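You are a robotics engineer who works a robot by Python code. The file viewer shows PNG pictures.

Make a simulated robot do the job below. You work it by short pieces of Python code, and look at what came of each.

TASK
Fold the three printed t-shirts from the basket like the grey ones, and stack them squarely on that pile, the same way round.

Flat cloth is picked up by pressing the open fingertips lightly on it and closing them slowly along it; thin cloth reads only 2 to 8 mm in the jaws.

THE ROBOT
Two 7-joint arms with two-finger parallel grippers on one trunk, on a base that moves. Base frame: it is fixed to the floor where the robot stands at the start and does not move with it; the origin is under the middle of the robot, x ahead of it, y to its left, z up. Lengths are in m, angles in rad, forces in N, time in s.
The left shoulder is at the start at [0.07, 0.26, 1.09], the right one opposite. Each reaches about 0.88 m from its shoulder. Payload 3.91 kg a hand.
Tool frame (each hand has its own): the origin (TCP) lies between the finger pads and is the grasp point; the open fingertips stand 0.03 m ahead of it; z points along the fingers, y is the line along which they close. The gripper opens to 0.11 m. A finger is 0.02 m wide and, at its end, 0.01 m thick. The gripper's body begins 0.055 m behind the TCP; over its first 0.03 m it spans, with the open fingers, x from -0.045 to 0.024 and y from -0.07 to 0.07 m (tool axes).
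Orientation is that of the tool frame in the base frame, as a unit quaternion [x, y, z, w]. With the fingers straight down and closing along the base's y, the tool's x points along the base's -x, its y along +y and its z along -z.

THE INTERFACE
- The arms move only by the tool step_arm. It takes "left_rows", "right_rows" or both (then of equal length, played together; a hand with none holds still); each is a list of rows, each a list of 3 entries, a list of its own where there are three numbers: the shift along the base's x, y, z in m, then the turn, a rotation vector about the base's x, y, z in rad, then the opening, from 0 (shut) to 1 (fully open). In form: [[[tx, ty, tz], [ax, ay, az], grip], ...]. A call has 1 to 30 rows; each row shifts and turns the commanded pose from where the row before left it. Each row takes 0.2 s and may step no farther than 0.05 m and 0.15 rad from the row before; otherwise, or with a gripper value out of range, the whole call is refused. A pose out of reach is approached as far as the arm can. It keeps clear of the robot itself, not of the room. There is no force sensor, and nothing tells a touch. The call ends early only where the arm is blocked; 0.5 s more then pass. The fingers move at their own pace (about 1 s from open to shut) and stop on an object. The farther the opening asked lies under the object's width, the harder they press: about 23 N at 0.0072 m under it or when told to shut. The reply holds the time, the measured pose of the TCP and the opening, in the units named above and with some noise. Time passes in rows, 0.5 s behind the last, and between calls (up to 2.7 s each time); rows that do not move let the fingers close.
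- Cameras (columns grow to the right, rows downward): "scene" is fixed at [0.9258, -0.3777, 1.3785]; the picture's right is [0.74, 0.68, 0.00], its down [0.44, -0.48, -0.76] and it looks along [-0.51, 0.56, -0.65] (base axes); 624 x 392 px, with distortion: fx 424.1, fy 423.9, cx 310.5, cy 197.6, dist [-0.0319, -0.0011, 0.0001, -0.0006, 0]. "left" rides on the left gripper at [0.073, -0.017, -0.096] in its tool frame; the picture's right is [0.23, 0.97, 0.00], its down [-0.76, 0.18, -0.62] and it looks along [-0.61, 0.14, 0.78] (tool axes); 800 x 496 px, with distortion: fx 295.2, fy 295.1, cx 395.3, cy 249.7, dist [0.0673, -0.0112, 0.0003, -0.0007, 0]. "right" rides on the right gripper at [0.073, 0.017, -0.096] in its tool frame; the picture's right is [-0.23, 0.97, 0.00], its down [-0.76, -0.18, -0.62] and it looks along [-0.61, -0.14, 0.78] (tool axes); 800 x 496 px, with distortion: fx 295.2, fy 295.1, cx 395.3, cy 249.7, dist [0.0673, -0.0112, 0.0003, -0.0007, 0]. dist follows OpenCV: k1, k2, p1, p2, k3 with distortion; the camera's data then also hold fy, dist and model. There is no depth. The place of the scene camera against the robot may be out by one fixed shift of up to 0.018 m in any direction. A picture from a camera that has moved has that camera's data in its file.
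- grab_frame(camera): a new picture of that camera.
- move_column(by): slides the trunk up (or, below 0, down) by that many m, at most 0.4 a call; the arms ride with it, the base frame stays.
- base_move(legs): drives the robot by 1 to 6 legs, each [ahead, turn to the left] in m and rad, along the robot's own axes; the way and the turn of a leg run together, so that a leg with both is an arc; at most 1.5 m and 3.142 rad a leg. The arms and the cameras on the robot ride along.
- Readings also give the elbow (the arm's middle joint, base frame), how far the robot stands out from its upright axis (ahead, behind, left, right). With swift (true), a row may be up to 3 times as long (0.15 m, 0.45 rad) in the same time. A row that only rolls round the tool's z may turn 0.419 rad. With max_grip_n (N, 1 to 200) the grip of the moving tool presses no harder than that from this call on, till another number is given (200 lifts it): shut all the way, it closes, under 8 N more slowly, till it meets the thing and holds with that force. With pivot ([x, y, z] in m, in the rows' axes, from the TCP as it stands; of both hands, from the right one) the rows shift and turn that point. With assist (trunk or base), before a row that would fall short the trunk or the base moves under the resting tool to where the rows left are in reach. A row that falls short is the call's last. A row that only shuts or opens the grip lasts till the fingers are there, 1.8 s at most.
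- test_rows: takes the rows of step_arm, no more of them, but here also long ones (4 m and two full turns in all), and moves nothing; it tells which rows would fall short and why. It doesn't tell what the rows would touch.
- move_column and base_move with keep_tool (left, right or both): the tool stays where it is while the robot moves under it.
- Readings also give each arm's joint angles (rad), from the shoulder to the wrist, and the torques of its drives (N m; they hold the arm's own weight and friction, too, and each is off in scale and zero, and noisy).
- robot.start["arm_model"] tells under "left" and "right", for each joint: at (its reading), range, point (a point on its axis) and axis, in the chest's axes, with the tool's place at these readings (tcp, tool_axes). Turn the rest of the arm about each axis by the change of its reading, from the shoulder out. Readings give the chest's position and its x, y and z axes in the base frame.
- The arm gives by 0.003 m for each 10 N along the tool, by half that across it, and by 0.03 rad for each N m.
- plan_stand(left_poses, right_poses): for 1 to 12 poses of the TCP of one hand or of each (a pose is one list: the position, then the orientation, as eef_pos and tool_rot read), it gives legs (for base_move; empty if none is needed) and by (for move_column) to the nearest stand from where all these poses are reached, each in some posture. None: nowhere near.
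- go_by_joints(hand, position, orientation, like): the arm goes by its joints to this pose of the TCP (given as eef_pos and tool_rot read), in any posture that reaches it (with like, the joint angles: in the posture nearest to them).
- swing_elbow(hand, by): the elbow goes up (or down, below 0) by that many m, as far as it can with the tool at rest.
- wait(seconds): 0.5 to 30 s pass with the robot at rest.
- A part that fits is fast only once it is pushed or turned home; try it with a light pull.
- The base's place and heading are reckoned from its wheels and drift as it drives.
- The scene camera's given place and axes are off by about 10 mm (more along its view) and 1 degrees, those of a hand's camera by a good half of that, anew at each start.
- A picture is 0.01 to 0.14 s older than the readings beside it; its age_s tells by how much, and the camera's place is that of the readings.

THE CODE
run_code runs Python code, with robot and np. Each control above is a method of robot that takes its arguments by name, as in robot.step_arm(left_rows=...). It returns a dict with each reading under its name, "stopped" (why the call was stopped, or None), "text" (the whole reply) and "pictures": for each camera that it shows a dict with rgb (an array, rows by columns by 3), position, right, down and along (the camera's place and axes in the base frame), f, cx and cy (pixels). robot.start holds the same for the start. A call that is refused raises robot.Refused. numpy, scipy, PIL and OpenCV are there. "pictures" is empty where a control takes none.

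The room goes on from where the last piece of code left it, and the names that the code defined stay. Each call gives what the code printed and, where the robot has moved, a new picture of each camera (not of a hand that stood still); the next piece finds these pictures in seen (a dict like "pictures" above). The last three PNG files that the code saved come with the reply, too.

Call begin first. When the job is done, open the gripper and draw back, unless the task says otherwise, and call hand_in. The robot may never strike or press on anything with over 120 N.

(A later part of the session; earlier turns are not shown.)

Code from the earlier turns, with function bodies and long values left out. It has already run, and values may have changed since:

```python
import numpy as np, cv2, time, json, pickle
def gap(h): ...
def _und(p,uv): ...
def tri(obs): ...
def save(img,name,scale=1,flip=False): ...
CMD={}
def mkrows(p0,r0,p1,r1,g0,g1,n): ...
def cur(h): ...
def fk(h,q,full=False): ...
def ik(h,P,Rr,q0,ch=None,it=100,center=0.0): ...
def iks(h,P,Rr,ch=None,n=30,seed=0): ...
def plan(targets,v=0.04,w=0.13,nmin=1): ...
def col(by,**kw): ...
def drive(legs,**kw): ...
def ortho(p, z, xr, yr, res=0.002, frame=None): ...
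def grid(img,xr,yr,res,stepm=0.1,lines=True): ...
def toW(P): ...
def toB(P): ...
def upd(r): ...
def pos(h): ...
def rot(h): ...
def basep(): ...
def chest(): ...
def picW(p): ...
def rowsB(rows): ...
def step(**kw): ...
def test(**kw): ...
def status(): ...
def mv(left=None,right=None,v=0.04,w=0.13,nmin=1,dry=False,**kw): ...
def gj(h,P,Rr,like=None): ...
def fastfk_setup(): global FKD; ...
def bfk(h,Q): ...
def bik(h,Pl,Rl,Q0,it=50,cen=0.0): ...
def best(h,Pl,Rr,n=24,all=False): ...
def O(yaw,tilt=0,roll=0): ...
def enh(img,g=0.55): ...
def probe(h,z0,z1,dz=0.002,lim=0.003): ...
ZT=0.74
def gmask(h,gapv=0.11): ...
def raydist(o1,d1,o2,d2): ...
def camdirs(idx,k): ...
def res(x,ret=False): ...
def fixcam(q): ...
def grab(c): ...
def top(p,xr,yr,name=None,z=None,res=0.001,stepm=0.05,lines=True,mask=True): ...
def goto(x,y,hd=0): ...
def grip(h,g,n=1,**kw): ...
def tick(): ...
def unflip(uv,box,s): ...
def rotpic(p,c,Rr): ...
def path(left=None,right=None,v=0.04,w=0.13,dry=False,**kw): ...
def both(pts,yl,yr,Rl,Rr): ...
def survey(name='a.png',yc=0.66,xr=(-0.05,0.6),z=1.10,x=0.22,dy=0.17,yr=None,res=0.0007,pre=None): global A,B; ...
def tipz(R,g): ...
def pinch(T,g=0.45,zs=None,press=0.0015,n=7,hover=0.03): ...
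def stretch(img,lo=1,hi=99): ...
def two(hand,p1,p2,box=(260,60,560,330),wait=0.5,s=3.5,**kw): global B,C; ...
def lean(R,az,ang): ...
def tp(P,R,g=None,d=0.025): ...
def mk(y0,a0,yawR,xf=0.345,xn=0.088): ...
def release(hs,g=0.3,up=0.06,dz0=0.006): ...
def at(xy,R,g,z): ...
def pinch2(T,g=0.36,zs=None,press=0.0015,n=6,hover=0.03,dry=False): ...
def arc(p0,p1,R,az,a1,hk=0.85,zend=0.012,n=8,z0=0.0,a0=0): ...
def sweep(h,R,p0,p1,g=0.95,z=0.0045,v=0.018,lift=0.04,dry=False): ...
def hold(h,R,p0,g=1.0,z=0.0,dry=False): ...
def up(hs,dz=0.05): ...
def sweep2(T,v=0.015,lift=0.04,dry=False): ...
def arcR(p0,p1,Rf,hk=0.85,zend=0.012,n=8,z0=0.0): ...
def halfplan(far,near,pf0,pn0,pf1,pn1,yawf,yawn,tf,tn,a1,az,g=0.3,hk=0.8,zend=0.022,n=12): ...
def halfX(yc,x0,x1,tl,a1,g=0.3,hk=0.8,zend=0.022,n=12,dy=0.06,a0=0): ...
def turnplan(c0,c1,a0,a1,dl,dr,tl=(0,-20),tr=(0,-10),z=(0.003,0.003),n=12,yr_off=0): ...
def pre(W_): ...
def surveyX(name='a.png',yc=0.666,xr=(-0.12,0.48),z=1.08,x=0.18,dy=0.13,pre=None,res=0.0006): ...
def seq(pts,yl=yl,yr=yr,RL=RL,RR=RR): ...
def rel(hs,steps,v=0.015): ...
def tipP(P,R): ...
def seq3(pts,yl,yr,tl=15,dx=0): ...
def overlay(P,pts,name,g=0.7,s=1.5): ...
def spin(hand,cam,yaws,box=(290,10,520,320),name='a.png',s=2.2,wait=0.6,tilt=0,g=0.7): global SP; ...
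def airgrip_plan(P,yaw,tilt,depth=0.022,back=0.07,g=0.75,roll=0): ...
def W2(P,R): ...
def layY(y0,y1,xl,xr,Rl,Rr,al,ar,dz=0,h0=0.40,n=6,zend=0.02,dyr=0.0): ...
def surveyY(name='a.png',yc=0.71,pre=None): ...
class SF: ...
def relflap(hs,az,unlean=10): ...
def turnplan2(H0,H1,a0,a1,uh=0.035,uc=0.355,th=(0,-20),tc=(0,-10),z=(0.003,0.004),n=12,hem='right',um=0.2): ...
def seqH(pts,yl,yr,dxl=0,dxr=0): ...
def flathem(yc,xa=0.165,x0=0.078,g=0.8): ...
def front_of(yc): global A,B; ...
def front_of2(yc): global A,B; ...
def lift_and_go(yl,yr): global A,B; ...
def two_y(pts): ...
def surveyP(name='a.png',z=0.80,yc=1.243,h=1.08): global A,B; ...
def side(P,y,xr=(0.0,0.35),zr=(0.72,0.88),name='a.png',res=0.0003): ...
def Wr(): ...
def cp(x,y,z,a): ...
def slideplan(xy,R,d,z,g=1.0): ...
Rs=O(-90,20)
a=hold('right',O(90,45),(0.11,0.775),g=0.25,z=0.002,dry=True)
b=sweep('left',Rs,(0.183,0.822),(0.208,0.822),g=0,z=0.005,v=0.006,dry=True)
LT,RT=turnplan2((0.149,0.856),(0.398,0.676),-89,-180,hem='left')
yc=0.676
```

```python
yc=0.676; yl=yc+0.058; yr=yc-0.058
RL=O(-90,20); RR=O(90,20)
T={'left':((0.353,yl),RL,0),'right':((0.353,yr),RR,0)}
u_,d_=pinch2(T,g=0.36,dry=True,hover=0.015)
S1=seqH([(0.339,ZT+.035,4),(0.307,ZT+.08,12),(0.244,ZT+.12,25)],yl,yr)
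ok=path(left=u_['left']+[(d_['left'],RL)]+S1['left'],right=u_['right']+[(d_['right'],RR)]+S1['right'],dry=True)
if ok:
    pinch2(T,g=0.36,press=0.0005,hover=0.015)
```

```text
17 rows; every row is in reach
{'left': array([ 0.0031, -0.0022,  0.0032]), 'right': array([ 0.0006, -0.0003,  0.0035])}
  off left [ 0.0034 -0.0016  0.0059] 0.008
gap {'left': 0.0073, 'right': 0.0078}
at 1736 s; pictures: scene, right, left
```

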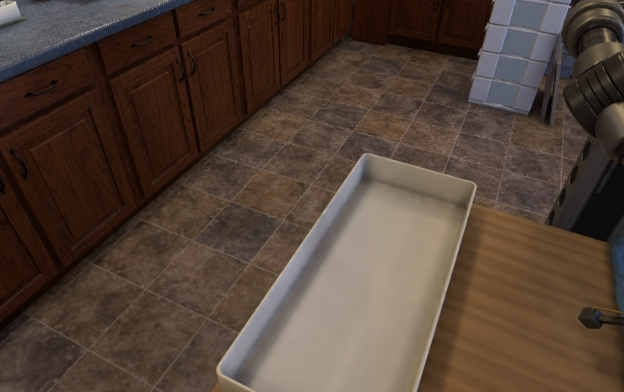

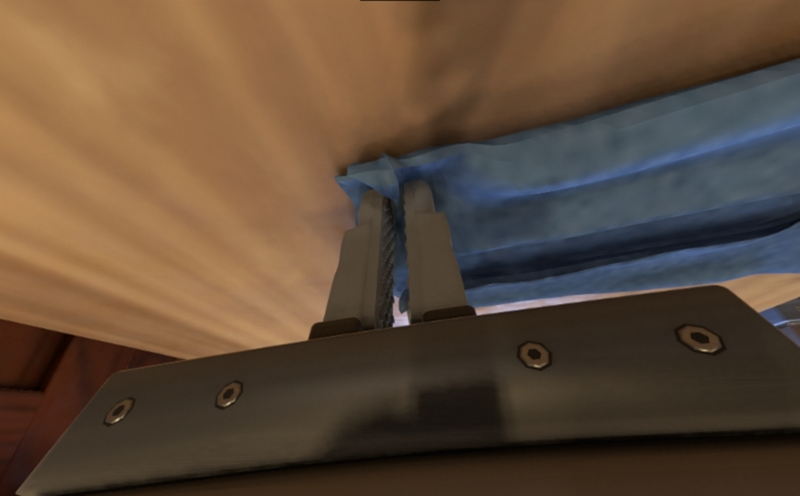

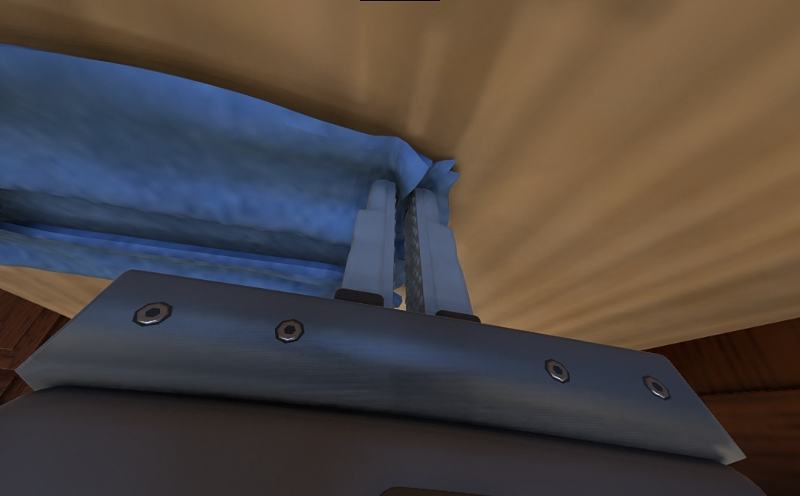

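```python
path(**S1,v=0.016)
print(gap('left'),gap('right'))
save(np.hstack([enh(grab('left')['rgb'],0.7),enh(grab('right')['rgb'],0.7)]),'a.png')
```

```text
0.0031 0.0068
at 1739 s; pictures: scene, right, left, a.png
```

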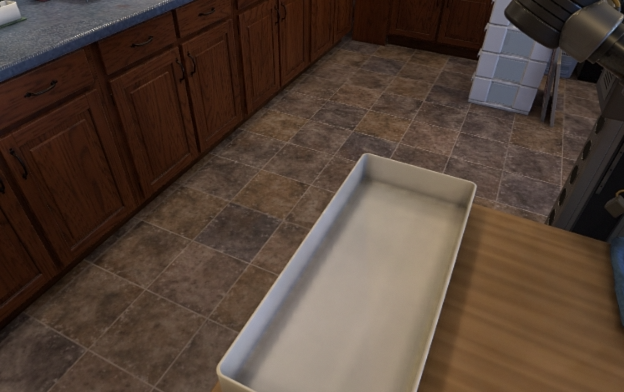

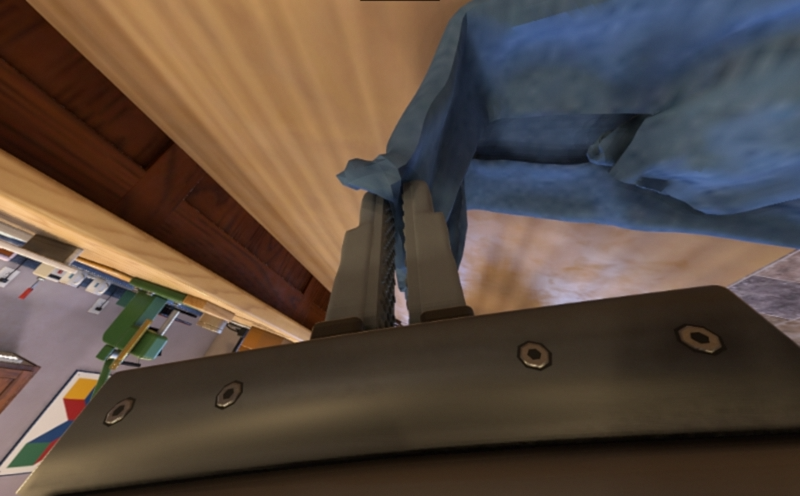

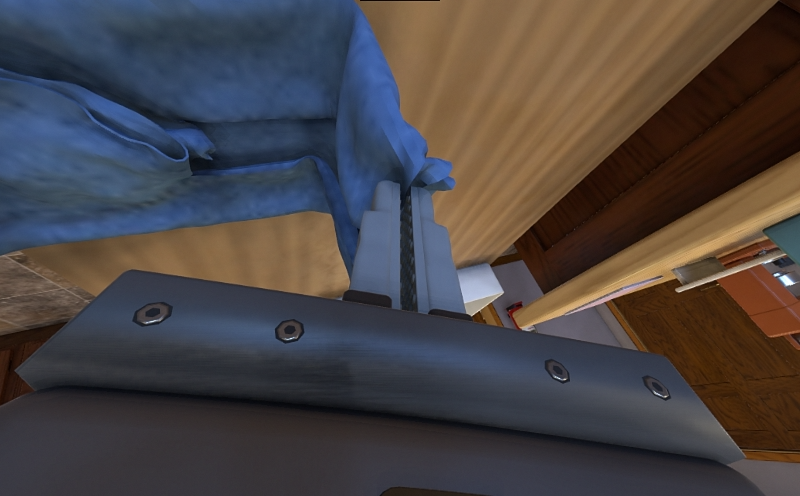

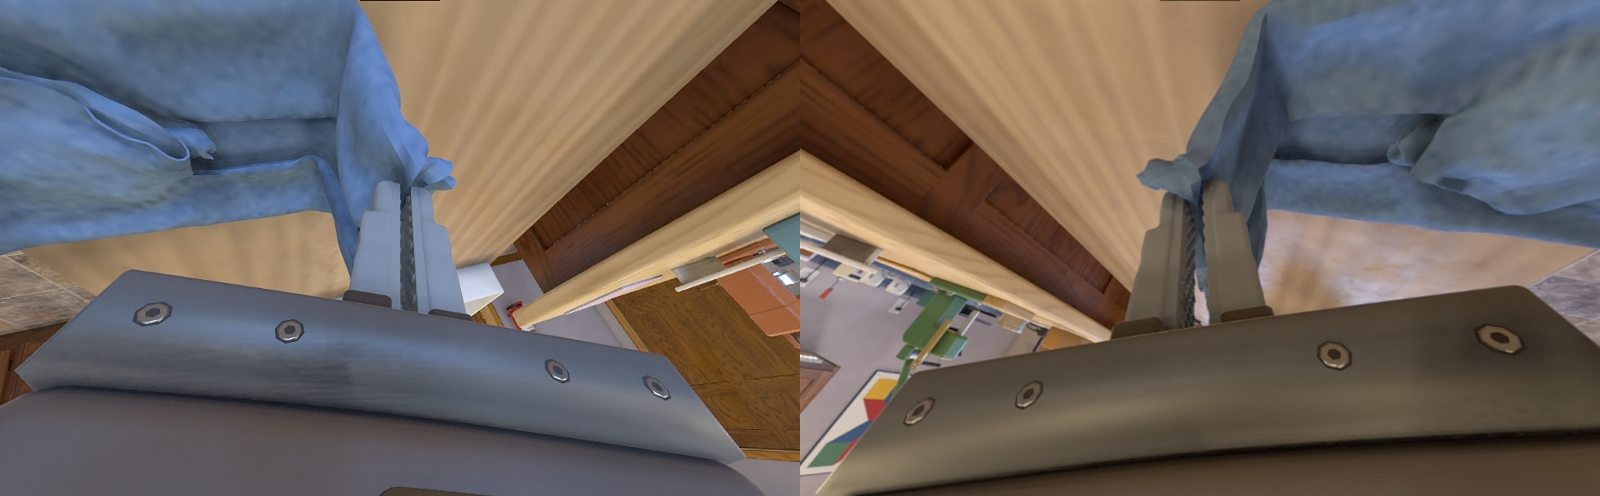

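```python
drive([[-0.125,0]]); CMD.clear()
print(basep(),gap('left'),gap('right'))
S2=seqH([(0.072,ZT+.085,38),(0.044,ZT+.045,43),(0.035,ZT+.022,45)],yl-0.003,yr-0.003)
if path(**S2,dry=True):
    path(**S2,v=0.014)
    print(gap('left'),gap('right'))
    save(np.hstack([enh(grab('left')['rgb'],0.7),enh(grab('right')['rgb'],0.7)]),'a.png')
```

```text
[-0.4499  0.6719  1.4219] 0.0031 0.0068
5 rows; every row is in reach
0.003 0.0066
at 1744 s; pictures: scene, right, left, a.png
```

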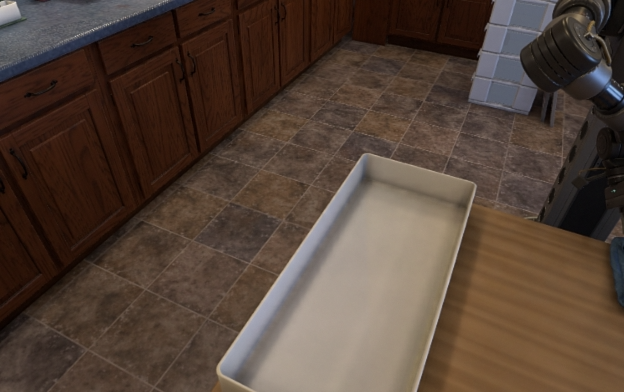

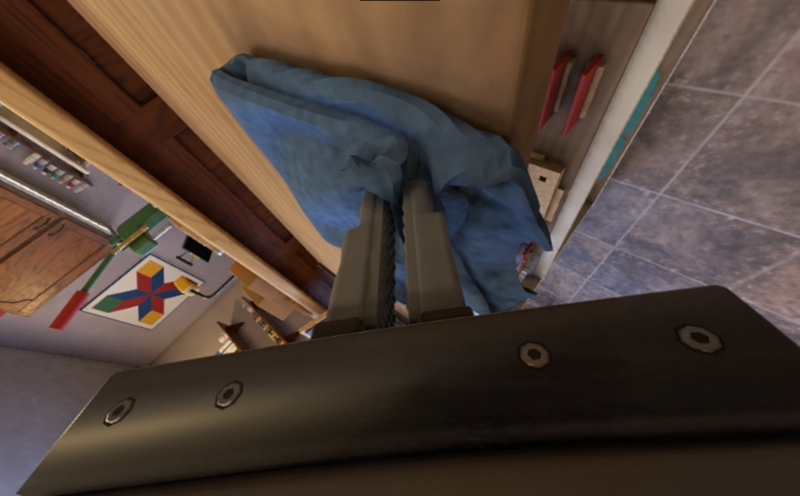

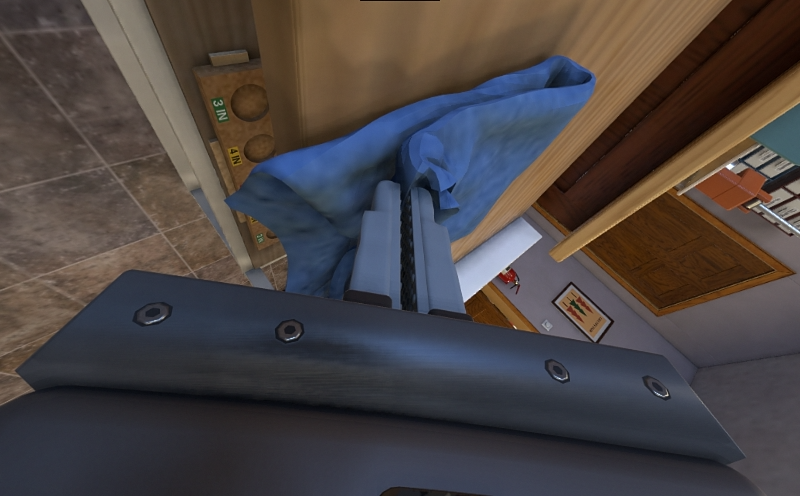

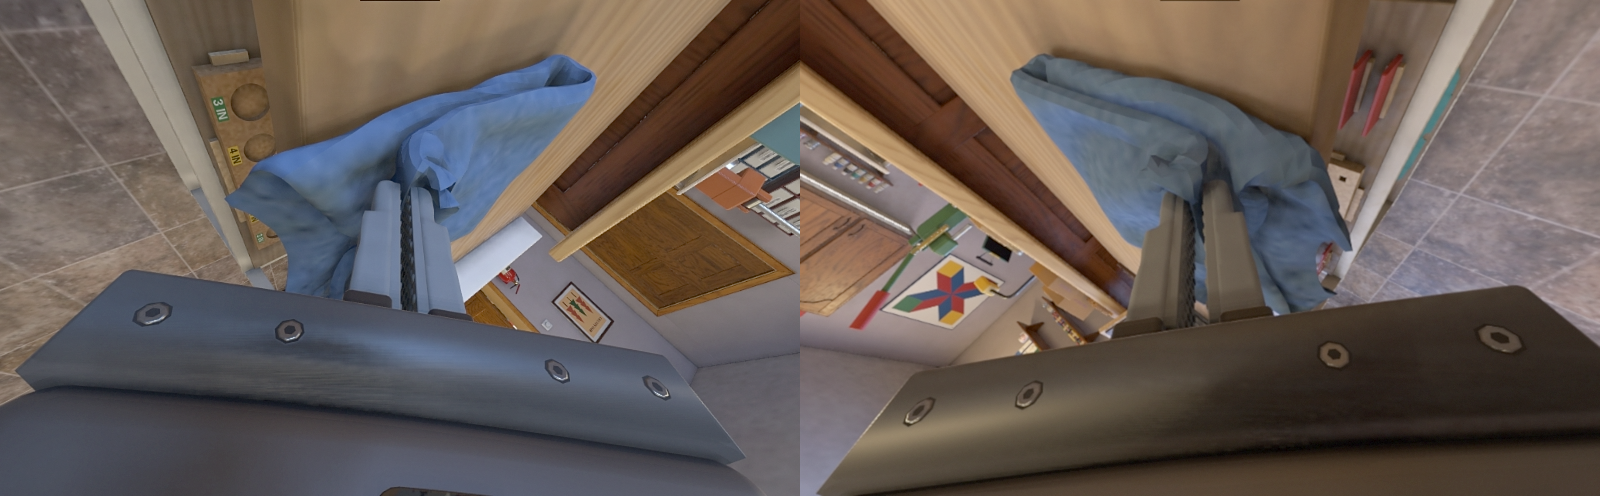

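```python
rel(['left','right'],[((-.004,0,.008),.2),((-.004,0,.008),.2),((-.025,0,.02),.2),((-.025,0,.06),.2)])
yc=0.673
surveyX(yc=yc,x=0.08,z=1.02,xr=(-0.15,0.45),dy=0.15)
```

```text
at 1749 s; pictures: scene, right, left, a.png
```

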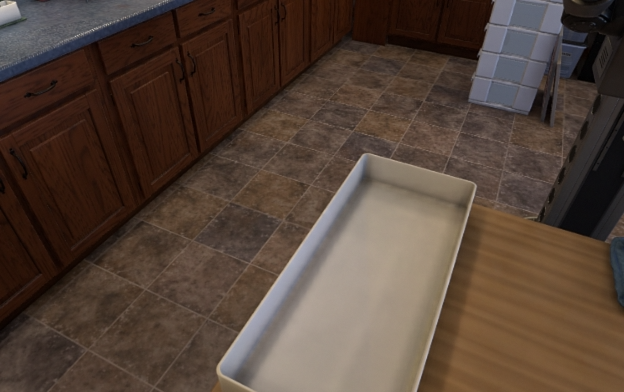

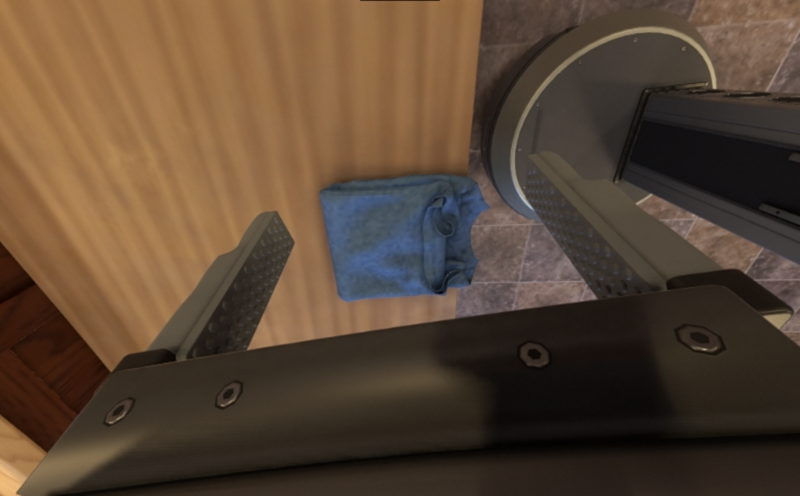

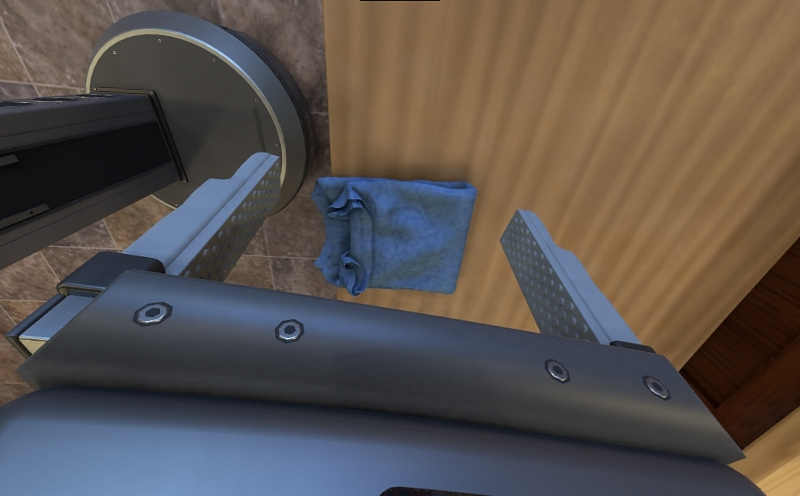

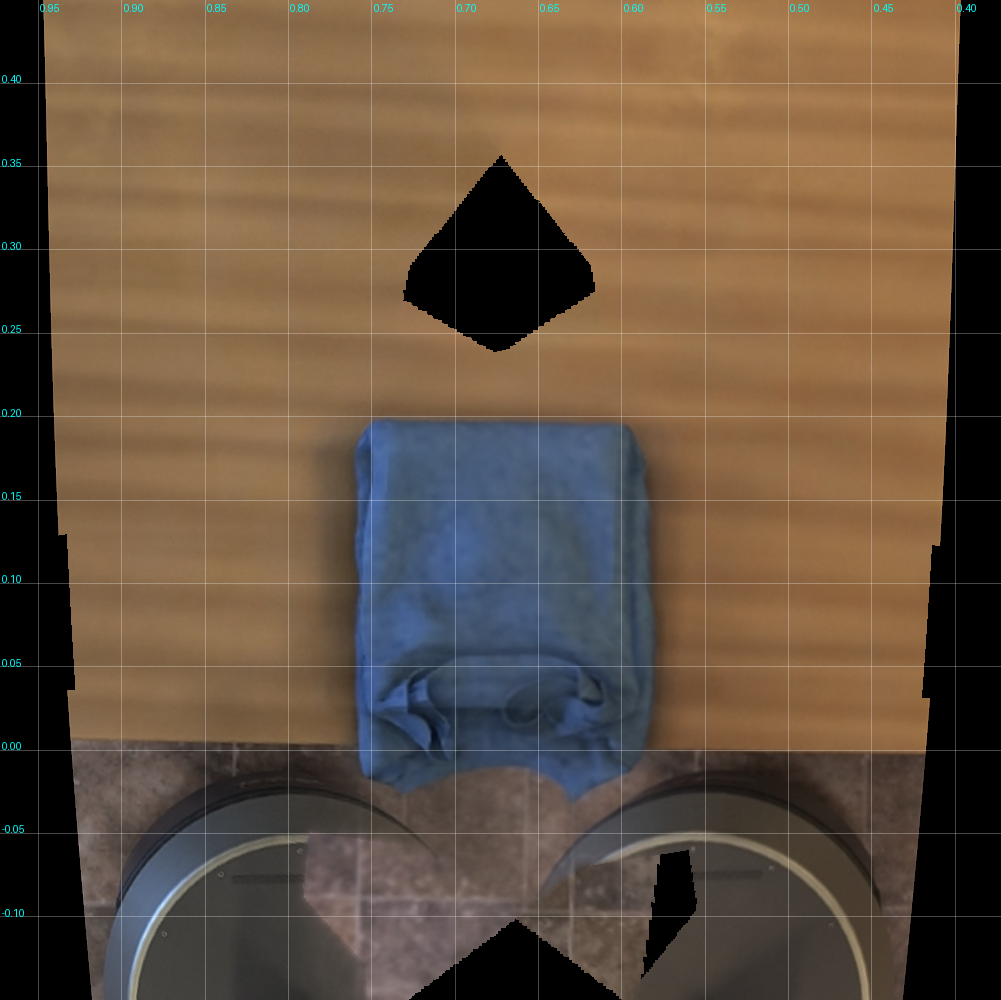

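```python
yc=0.671
flathem(yc)
up(['left'])
surveyX(yc=yc,x=0.08,z=1.02,xr=(-0.15,0.45),dy=0.15,pre=[([0.13,yc+.15,0.93],O(-140,-5),1.0),([0.02,yc-.15,0.93],O(140,-12),1.0)])
```

```text
14 rows; every row is in reach
at 1761 s; pictures: scene, a.png
```

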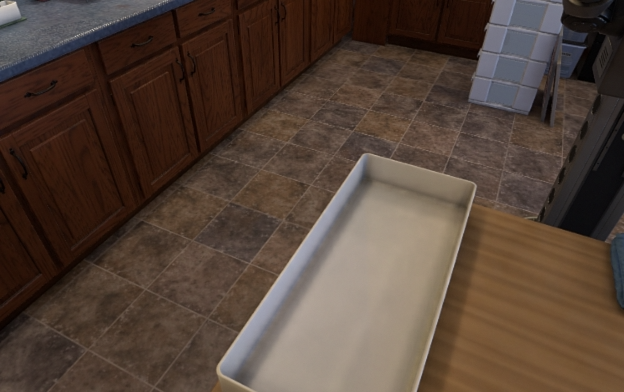

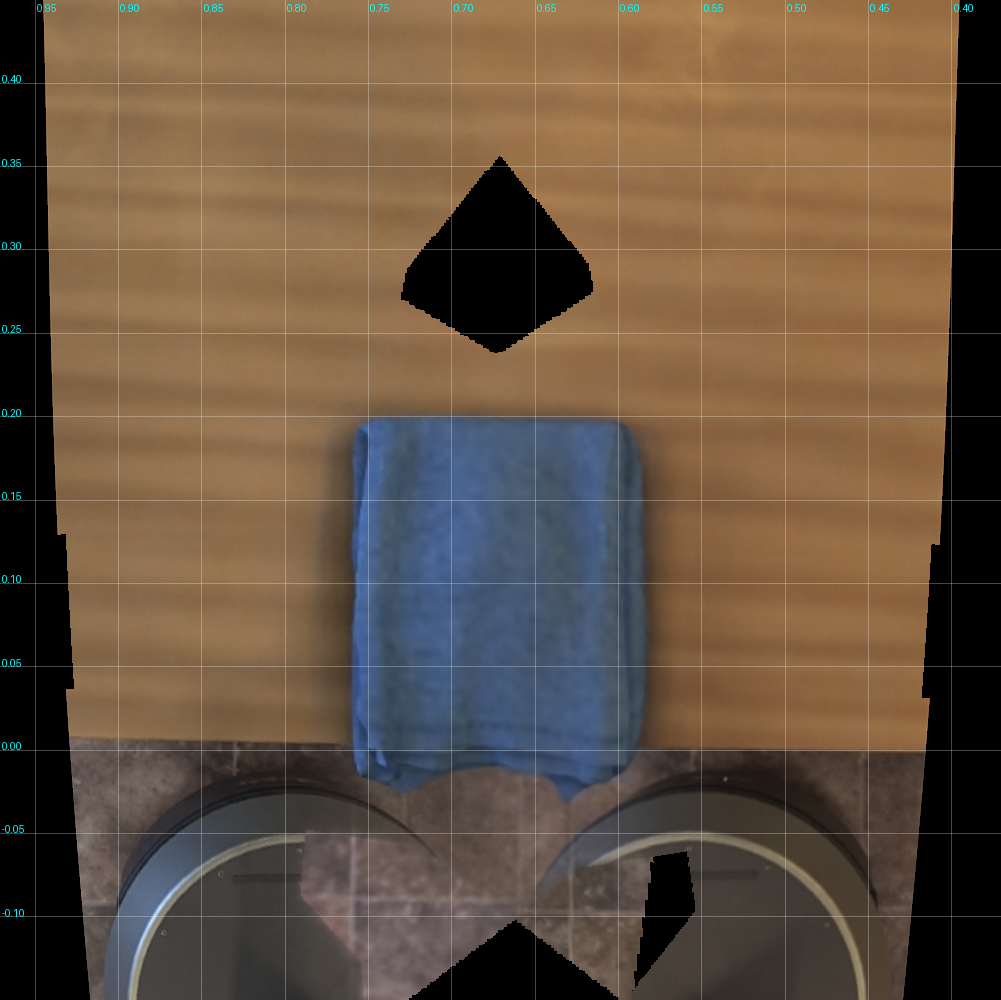

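```python
Ra=O(-180,-10)
SL=[([0.12,yc+0.10,0.92],O(-140,-8),1.0)]+slideplan((0.115,yc),Ra,(-0.028,0),0.007,0.95)
path(right=[([0.05,yc-0.22,1.0],O(100,-8),1.0)],v=0.048,w=0.145)
if path(left=SL,dry=True):
    path(left=SL,v=[0.048,0.048,0.025,0.007,0.007,0.025],w=0.145)
    surveyX(yc=yc,x=0.08,z=1.02,xr=(-0.15,0.45),dy=0.15,pre=[([0.1,yc+.15,0.93],O(-140,-5),1.0),([0.05,yc-.2,1.0],O(100,-8),1.0)])
```

```text
18 rows; every row is in reach
at 1769 s; pictures: scene, a.png
```

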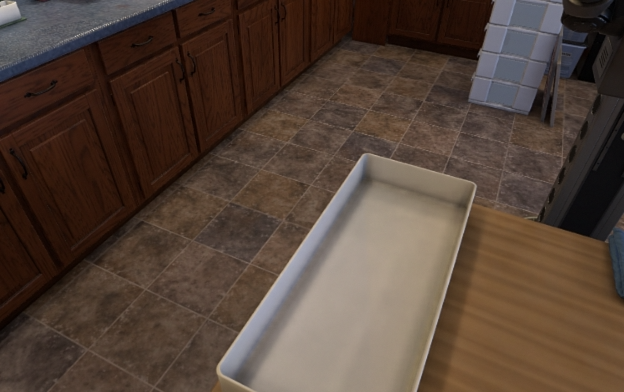

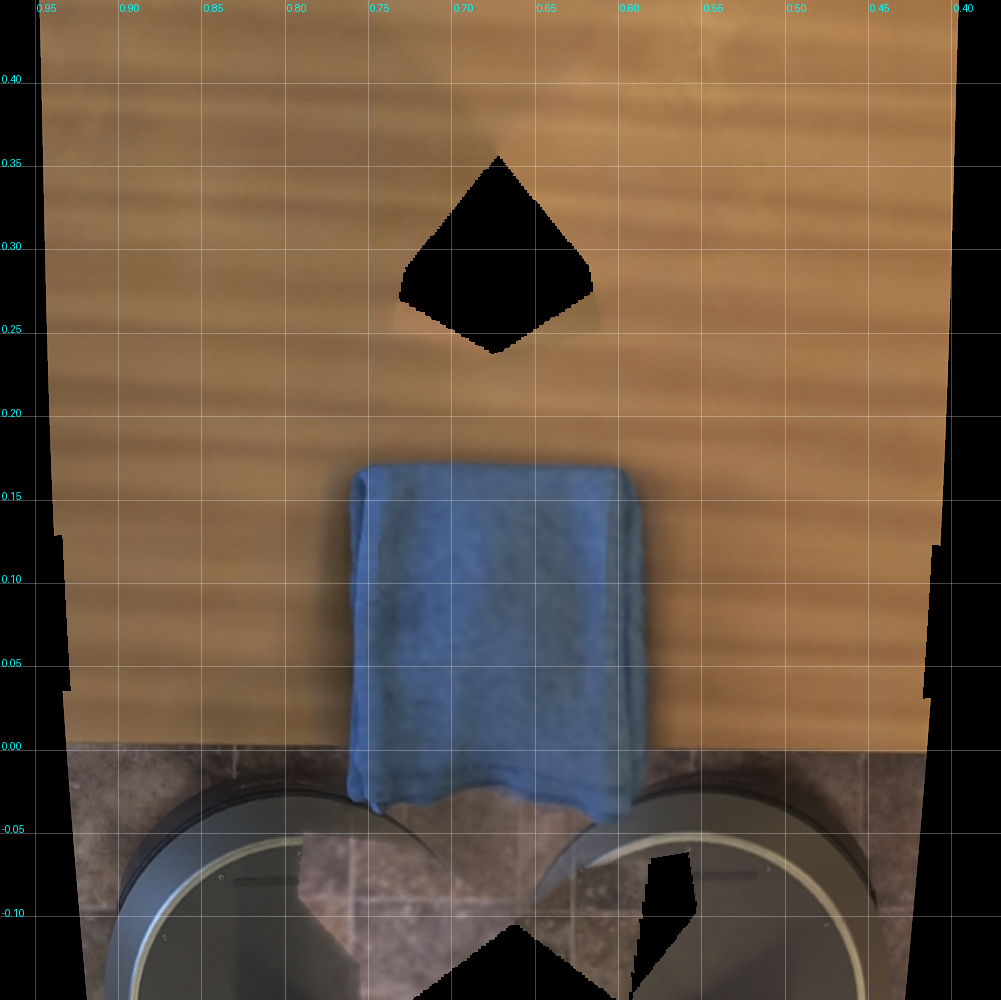

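```python
drive([[-0.19,0]]); CMD.clear(); print(basep())
yc=0.671; yl=yc+0.06; yr=yc-0.06
S=seq3([(-0.085,0.87,38,1.0),(-0.075,0.81,58,1.0)],yl,yr)
if path(**S,dry=True):
    path(**S,v=0.04,w=0.13)
    S=seq3([(-0.085,0.90,85,1.0)],yl,yr)
    if path(**S,dry=True):
        path(**S,v=0.04,w=0.13)
status()
```

```text
[-0.6387  0.67    1.3646]
9 rows; every row is in reach
4 rows; every row is in reach
left [-0.1159  0.7392  0.9039] z [ 0.96 -0.26 -0.08] y [ 0.08 -0.    1.  ] gap 0.1097 q [ 1.47  0.27 -1.96  2.22 -1.06 -1.82  1.37] elb [-0.21  1.01  1.06]
right [-0.1148  0.6031  0.905 ] z [ 0.96  0.26 -0.09] y [-0.09 -0.   -1.  ] gap 0.1099 q [ 1.29  0.36 -1.72  2.25 -1.21 -1.86  1.29] elb [-0.21  0.32  1.01]
base [-0.6387  0.6699  1.3646] chest z 1.1112 t 1775.3 stopped None
at 1775 s; pictures: scene, right, left
```

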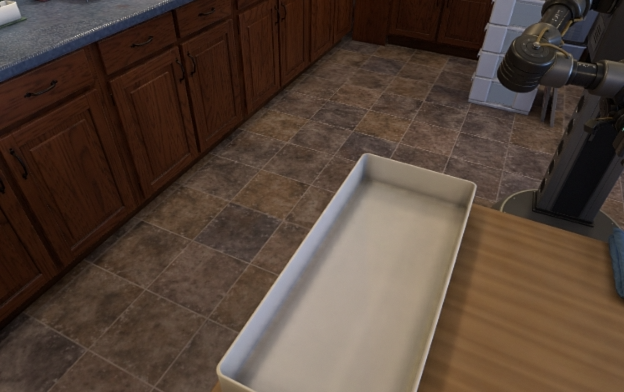

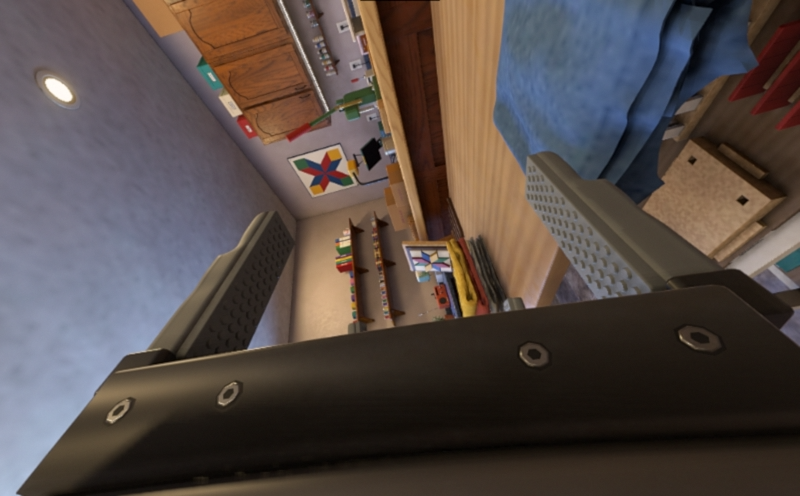

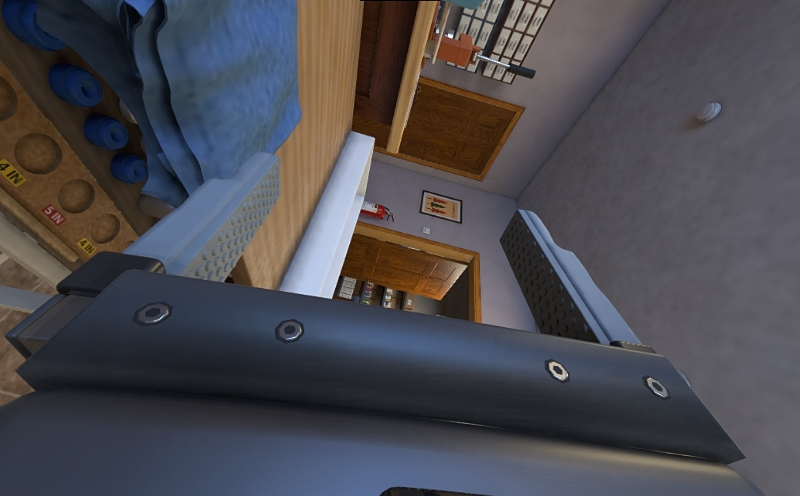

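```python
col(0.947-chest()[0][2]); CMD.clear()
S=seq3([(-0.08,0.735,85,1.0)],yl,yr)
if path(**S,dry=True): path(**S,v=0.02)
A=grab('left');B=grab('right')
pts=[(0.001+0.014*(y-0.6)*1.0,y,ZT) for y in np.arange(0.5,0.86,0.01)]
overlay(A,pts,'a.png'); overlay(B,pts,'b.png'); status()
```

```text
1 rows; every row is in reach
left [-0.1098  0.7396  0.7378] z [ 0.96 -0.25 -0.08] y [0.08 0.   1.  ] gap 0.1097 q [ 1.46  0.27 -1.95  2.2  -1.09 -1.81  1.39] elb [-0.21  1.01  0.89]
right [-0.1087  0.6022  0.7385] z [ 0.96  0.26 -0.08] y [-0.09 -0.   -1.  ] gap 0.1099 q [ 1.34  0.35 -1.78  2.23 -1.2  -1.84  1.34] elb [-0.2   0.32  0.86]
base [-0.6387  0.6699  1.3646] chest z 0.9446 t 1778.6 stopped None
at 1779 s; pictures: scene, right, left, a.png, b.png
```

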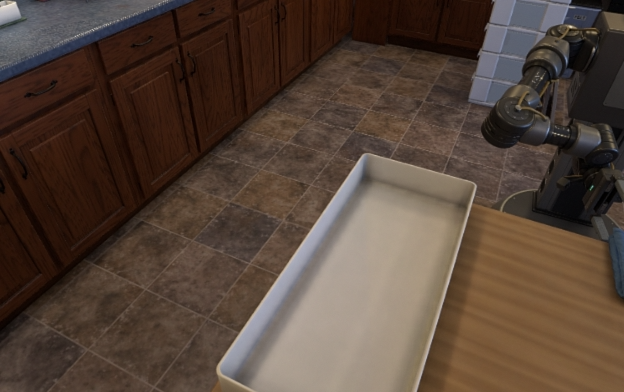

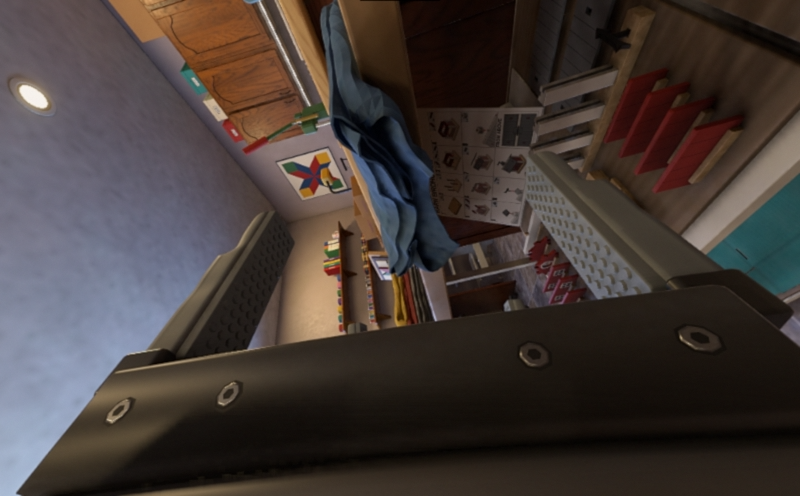

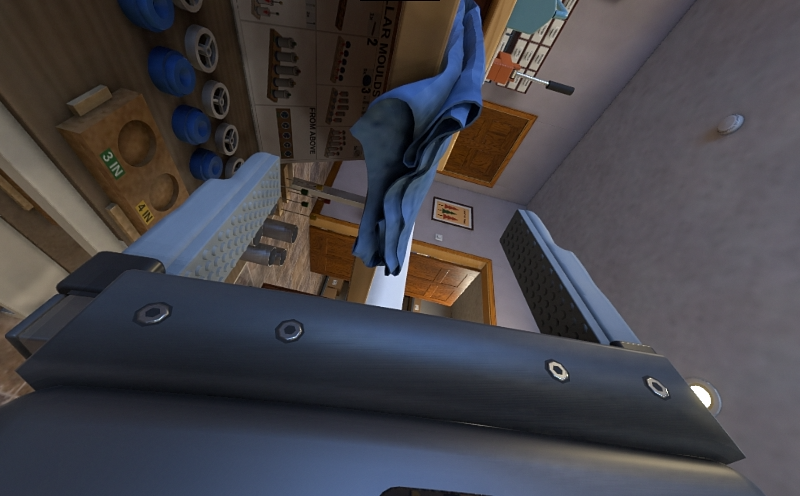

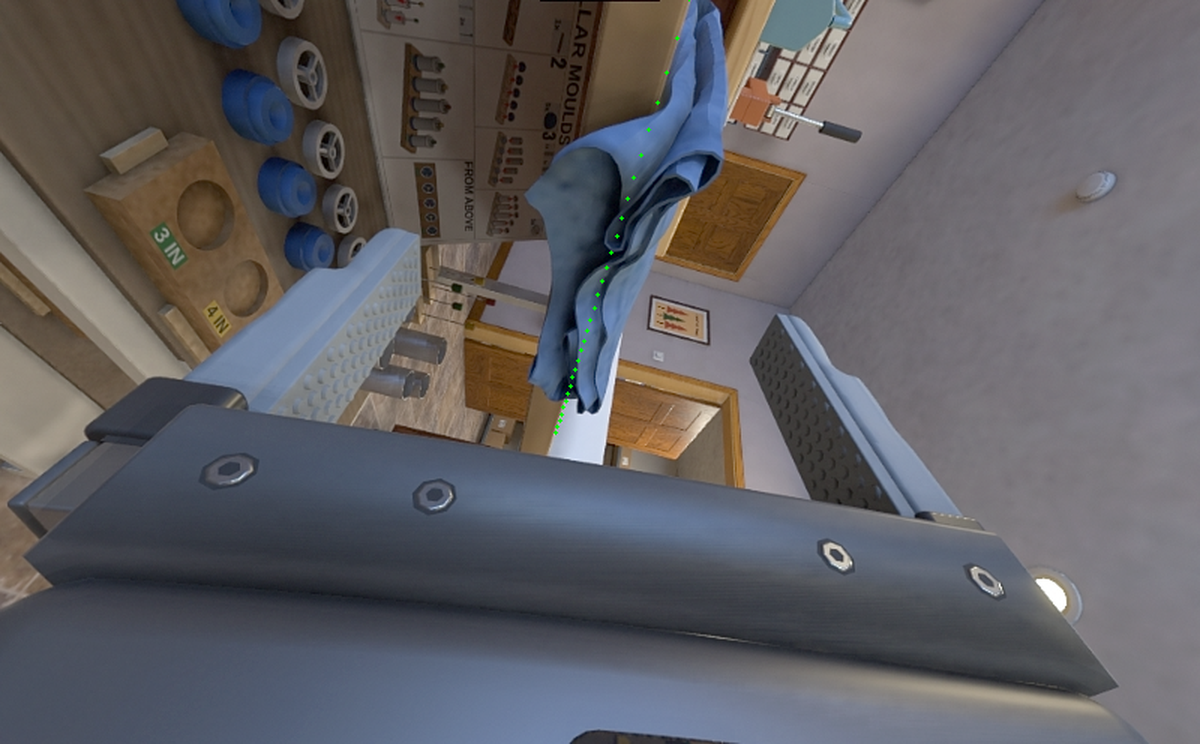

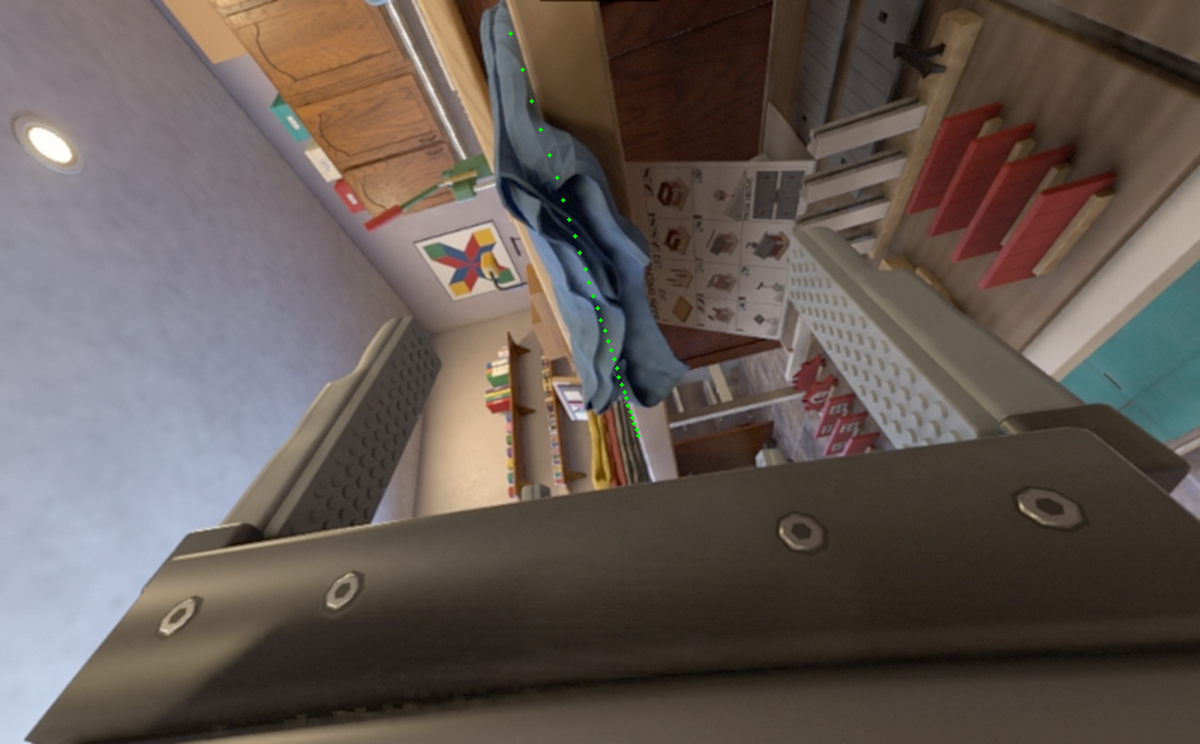

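```python
S=seq3([(-0.03,0.735,85,1.0),(-0.0045,0.735,85,1.0)],yl,yr)
if path(**S,dry=True):
    path(**S,v=[0.02,0.008])
    print([ (h,(pos(h)-S[h][-1][0]).round(4)) for h in S])
    S=seq3([(-0.0045,0.735+0.012*(i+1)/10,85,1-(i+1)/10) for i in range(10)]+[(-0.0045,0.747,85,0.0)],yl,yr)
    path(**S)
    print(gap('left'),gap('right'),[ (h,(pos(h)-S[h][-1][0]).round(4)) for h in S])
    save(np.hstack([enh(grab('left')['rgb'],0.7)[0:340,200:600],enh(grab('right')['rgb'],0.7)[0:340,200:600]]),'a.png',2)
```

```text
3 rows; every row is in reach
[('left', array([-0.0001,  0.0013,  0.0008])), ('right', array([ 0.0012,  0.0009, -0.0005]))]
0.0081 0.0077 [('left', array([-0.0021, -0.0003,  0.0019])), ('right', array([ 0.0029, -0.0001, -0.0005]))]
at 1783 s; pictures: scene, right, left, a.png
```

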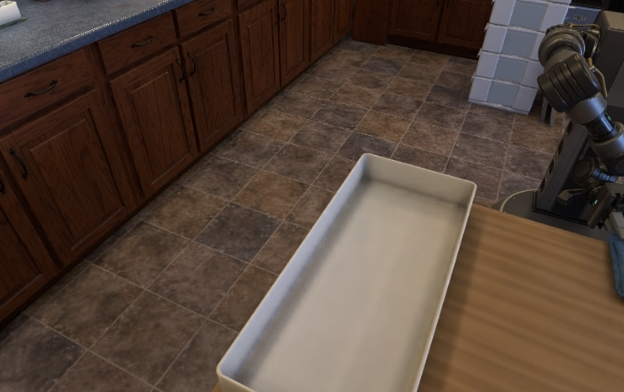

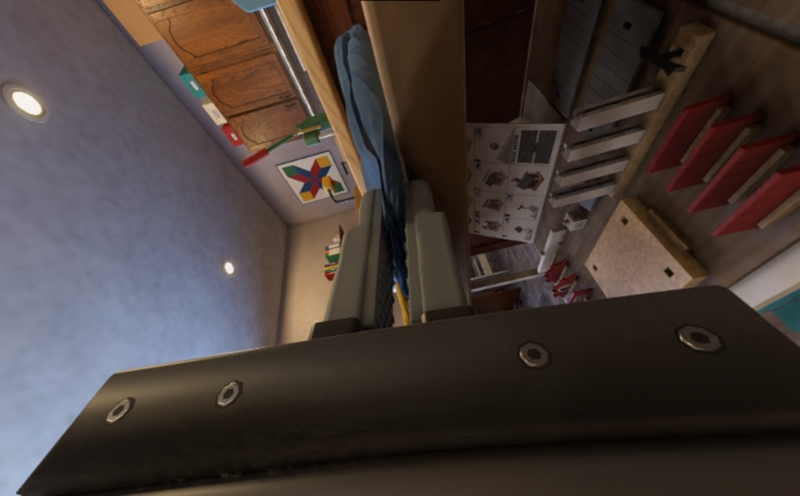

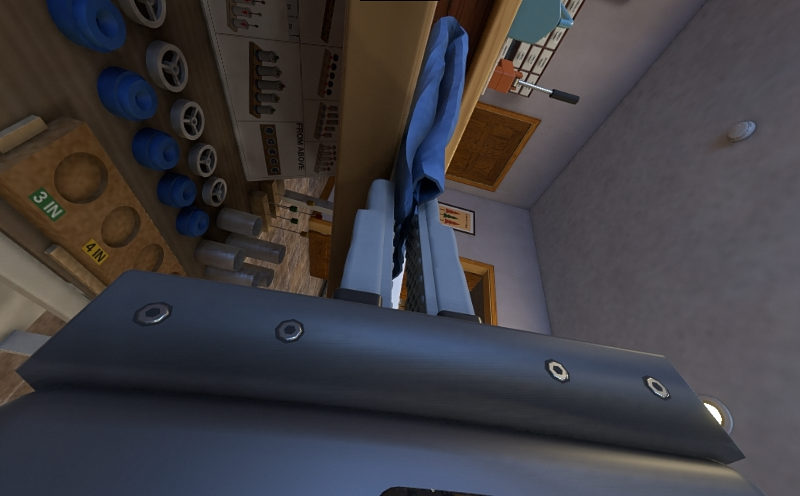

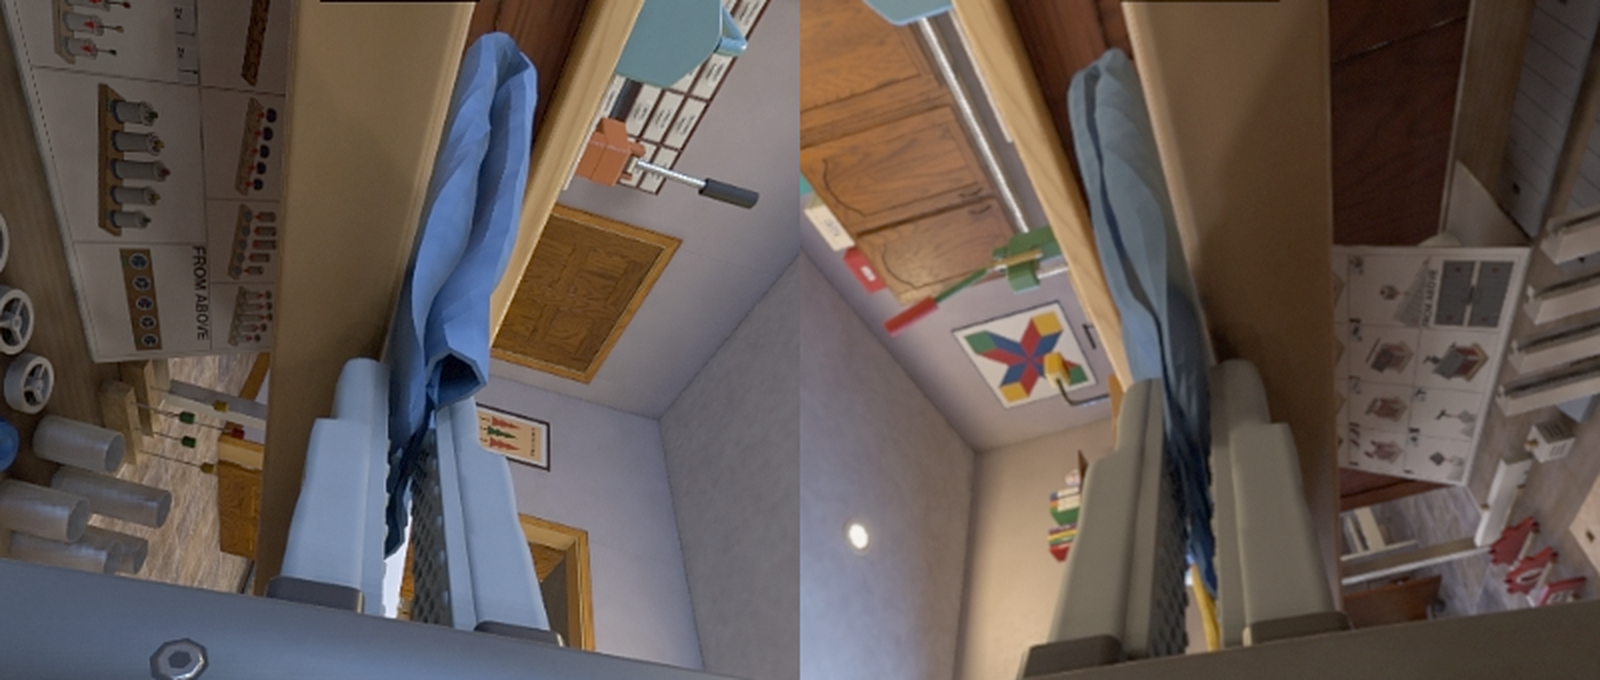

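```python
S=two_y([(-0.005,0.80,85,0,15),(-0.02,0.86,65,0,15),(0.0,0.90,35,0,15)])
if path(**S,dry=True):
    if path(**S,v=0.016,w=0.09):
        print(gap('left'),gap('right'))
        col(1.107-chest()[0][2]); CMD.clear()
        S=seq3([(-0.05,1.07,15),(-0.14,1.10,0)],yl,yr)
        if path(**S,dry=True): path(**S,v=0.02,w=0.08)
print(gap('left'),gap('right')); status()
```

```text
10 rows; every row is in reach
0.008 0.0076
6 rows; every row is in reach
0.008 0.0075
left [-0.1412  0.7392  1.13  ] z [-0.   -0.26 -0.97] y [ 1.  0. -0.] gap 0.008 q [ 2.41  0.25 -1.98  1.65 -0.98  0.83  1.56] elb [-0.32  1.    1.38]
right [-0.1398  0.602   1.1303] z [-0.    0.26 -0.97] y [-1.  0.  0.] gap 0.0075 q [ 2.32  0.32 -1.79  1.66 -1.22  0.75  1.52] elb [-0.28  0.33  1.35]
base [-0.6387  0.67    1.3646] chest z 1.1072 t 1791.9 stopped None
at 1792 s; pictures: scene, right, left
```

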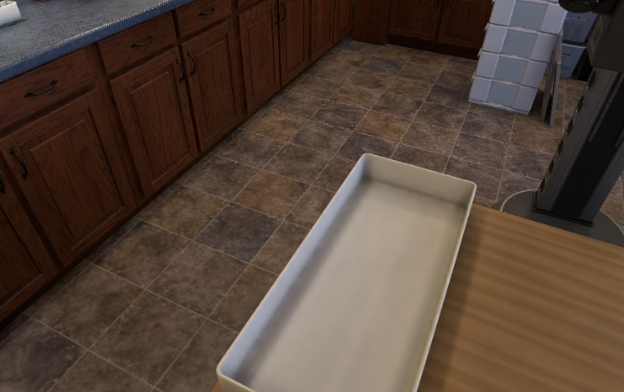

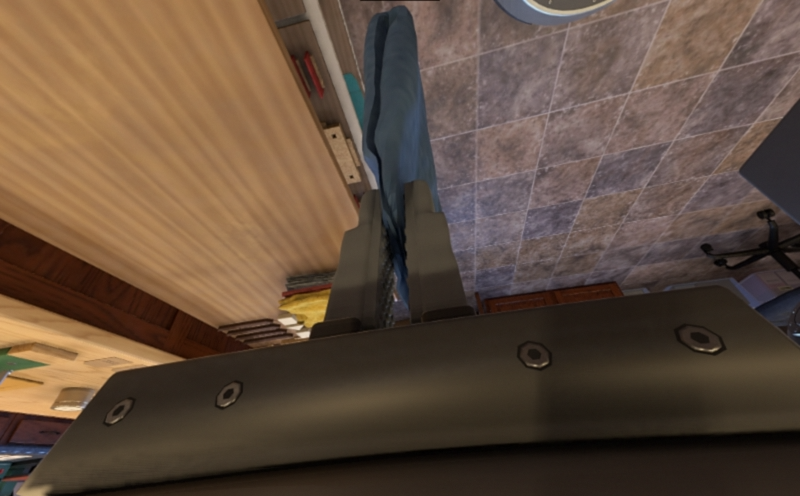

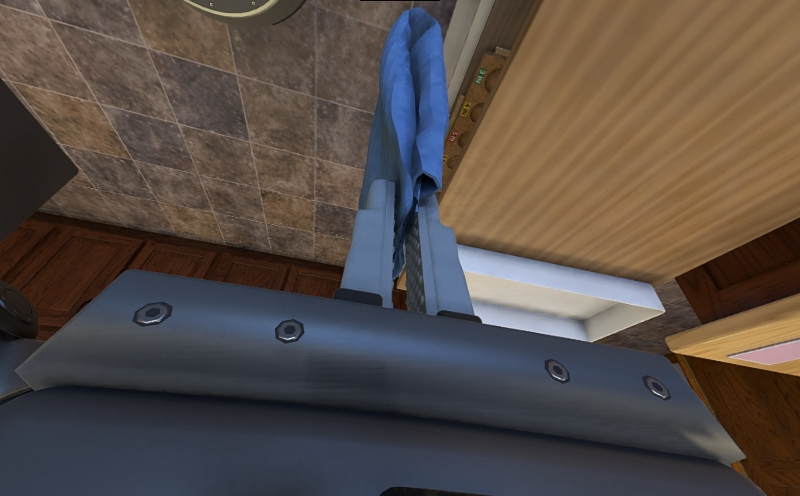

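```python
X_,Y_,hd=basep()
drive([[0,np.radians(-90-hd)],[-(1.256-Y_),0],[0,np.radians(90)]]); CMD.clear()
print(basep(),gap('left'),gap('right'))
X_,Y_,hd=basep()
drive([[-0.45-X_,0]]); CMD.clear()
print(basep(),gap('left'),gap('right')); status()
A=grab('left');B=grab('right'); top([A,B],(-0.02,0.38),(1.05,1.45),'a.png',res=0.0004,z=0.80,mask=False);
```

```text
[-0.6376  1.2469 -1.3283] 0.0079 0.0075
[-0.4508  1.2427 -1.5002] 0.0079 0.0075
left [0.0505 1.2854 1.1288] z [-0.02 -0.26 -0.97] y [ 1.   -0.05 -0.01] gap 0.0079 q [ 2.41  0.24 -1.98  1.63 -0.98  0.84  1.55] elb [-0.12  1.56  1.38]
right [0.0433 1.1506 1.13  ] z [ 0.01  0.26 -0.97] y [-1.    0.05  0.01] gap 0.0075 q [ 2.32  0.32 -1.79  1.65 -1.22  0.75  1.5 ] elb [-0.11  0.88  1.35]
base [-0.4508  1.2427 -1.5002] chest z 1.1066 t 1808.3 stopped None
at 1808 s; pictures: scene, right, left, a.png
```

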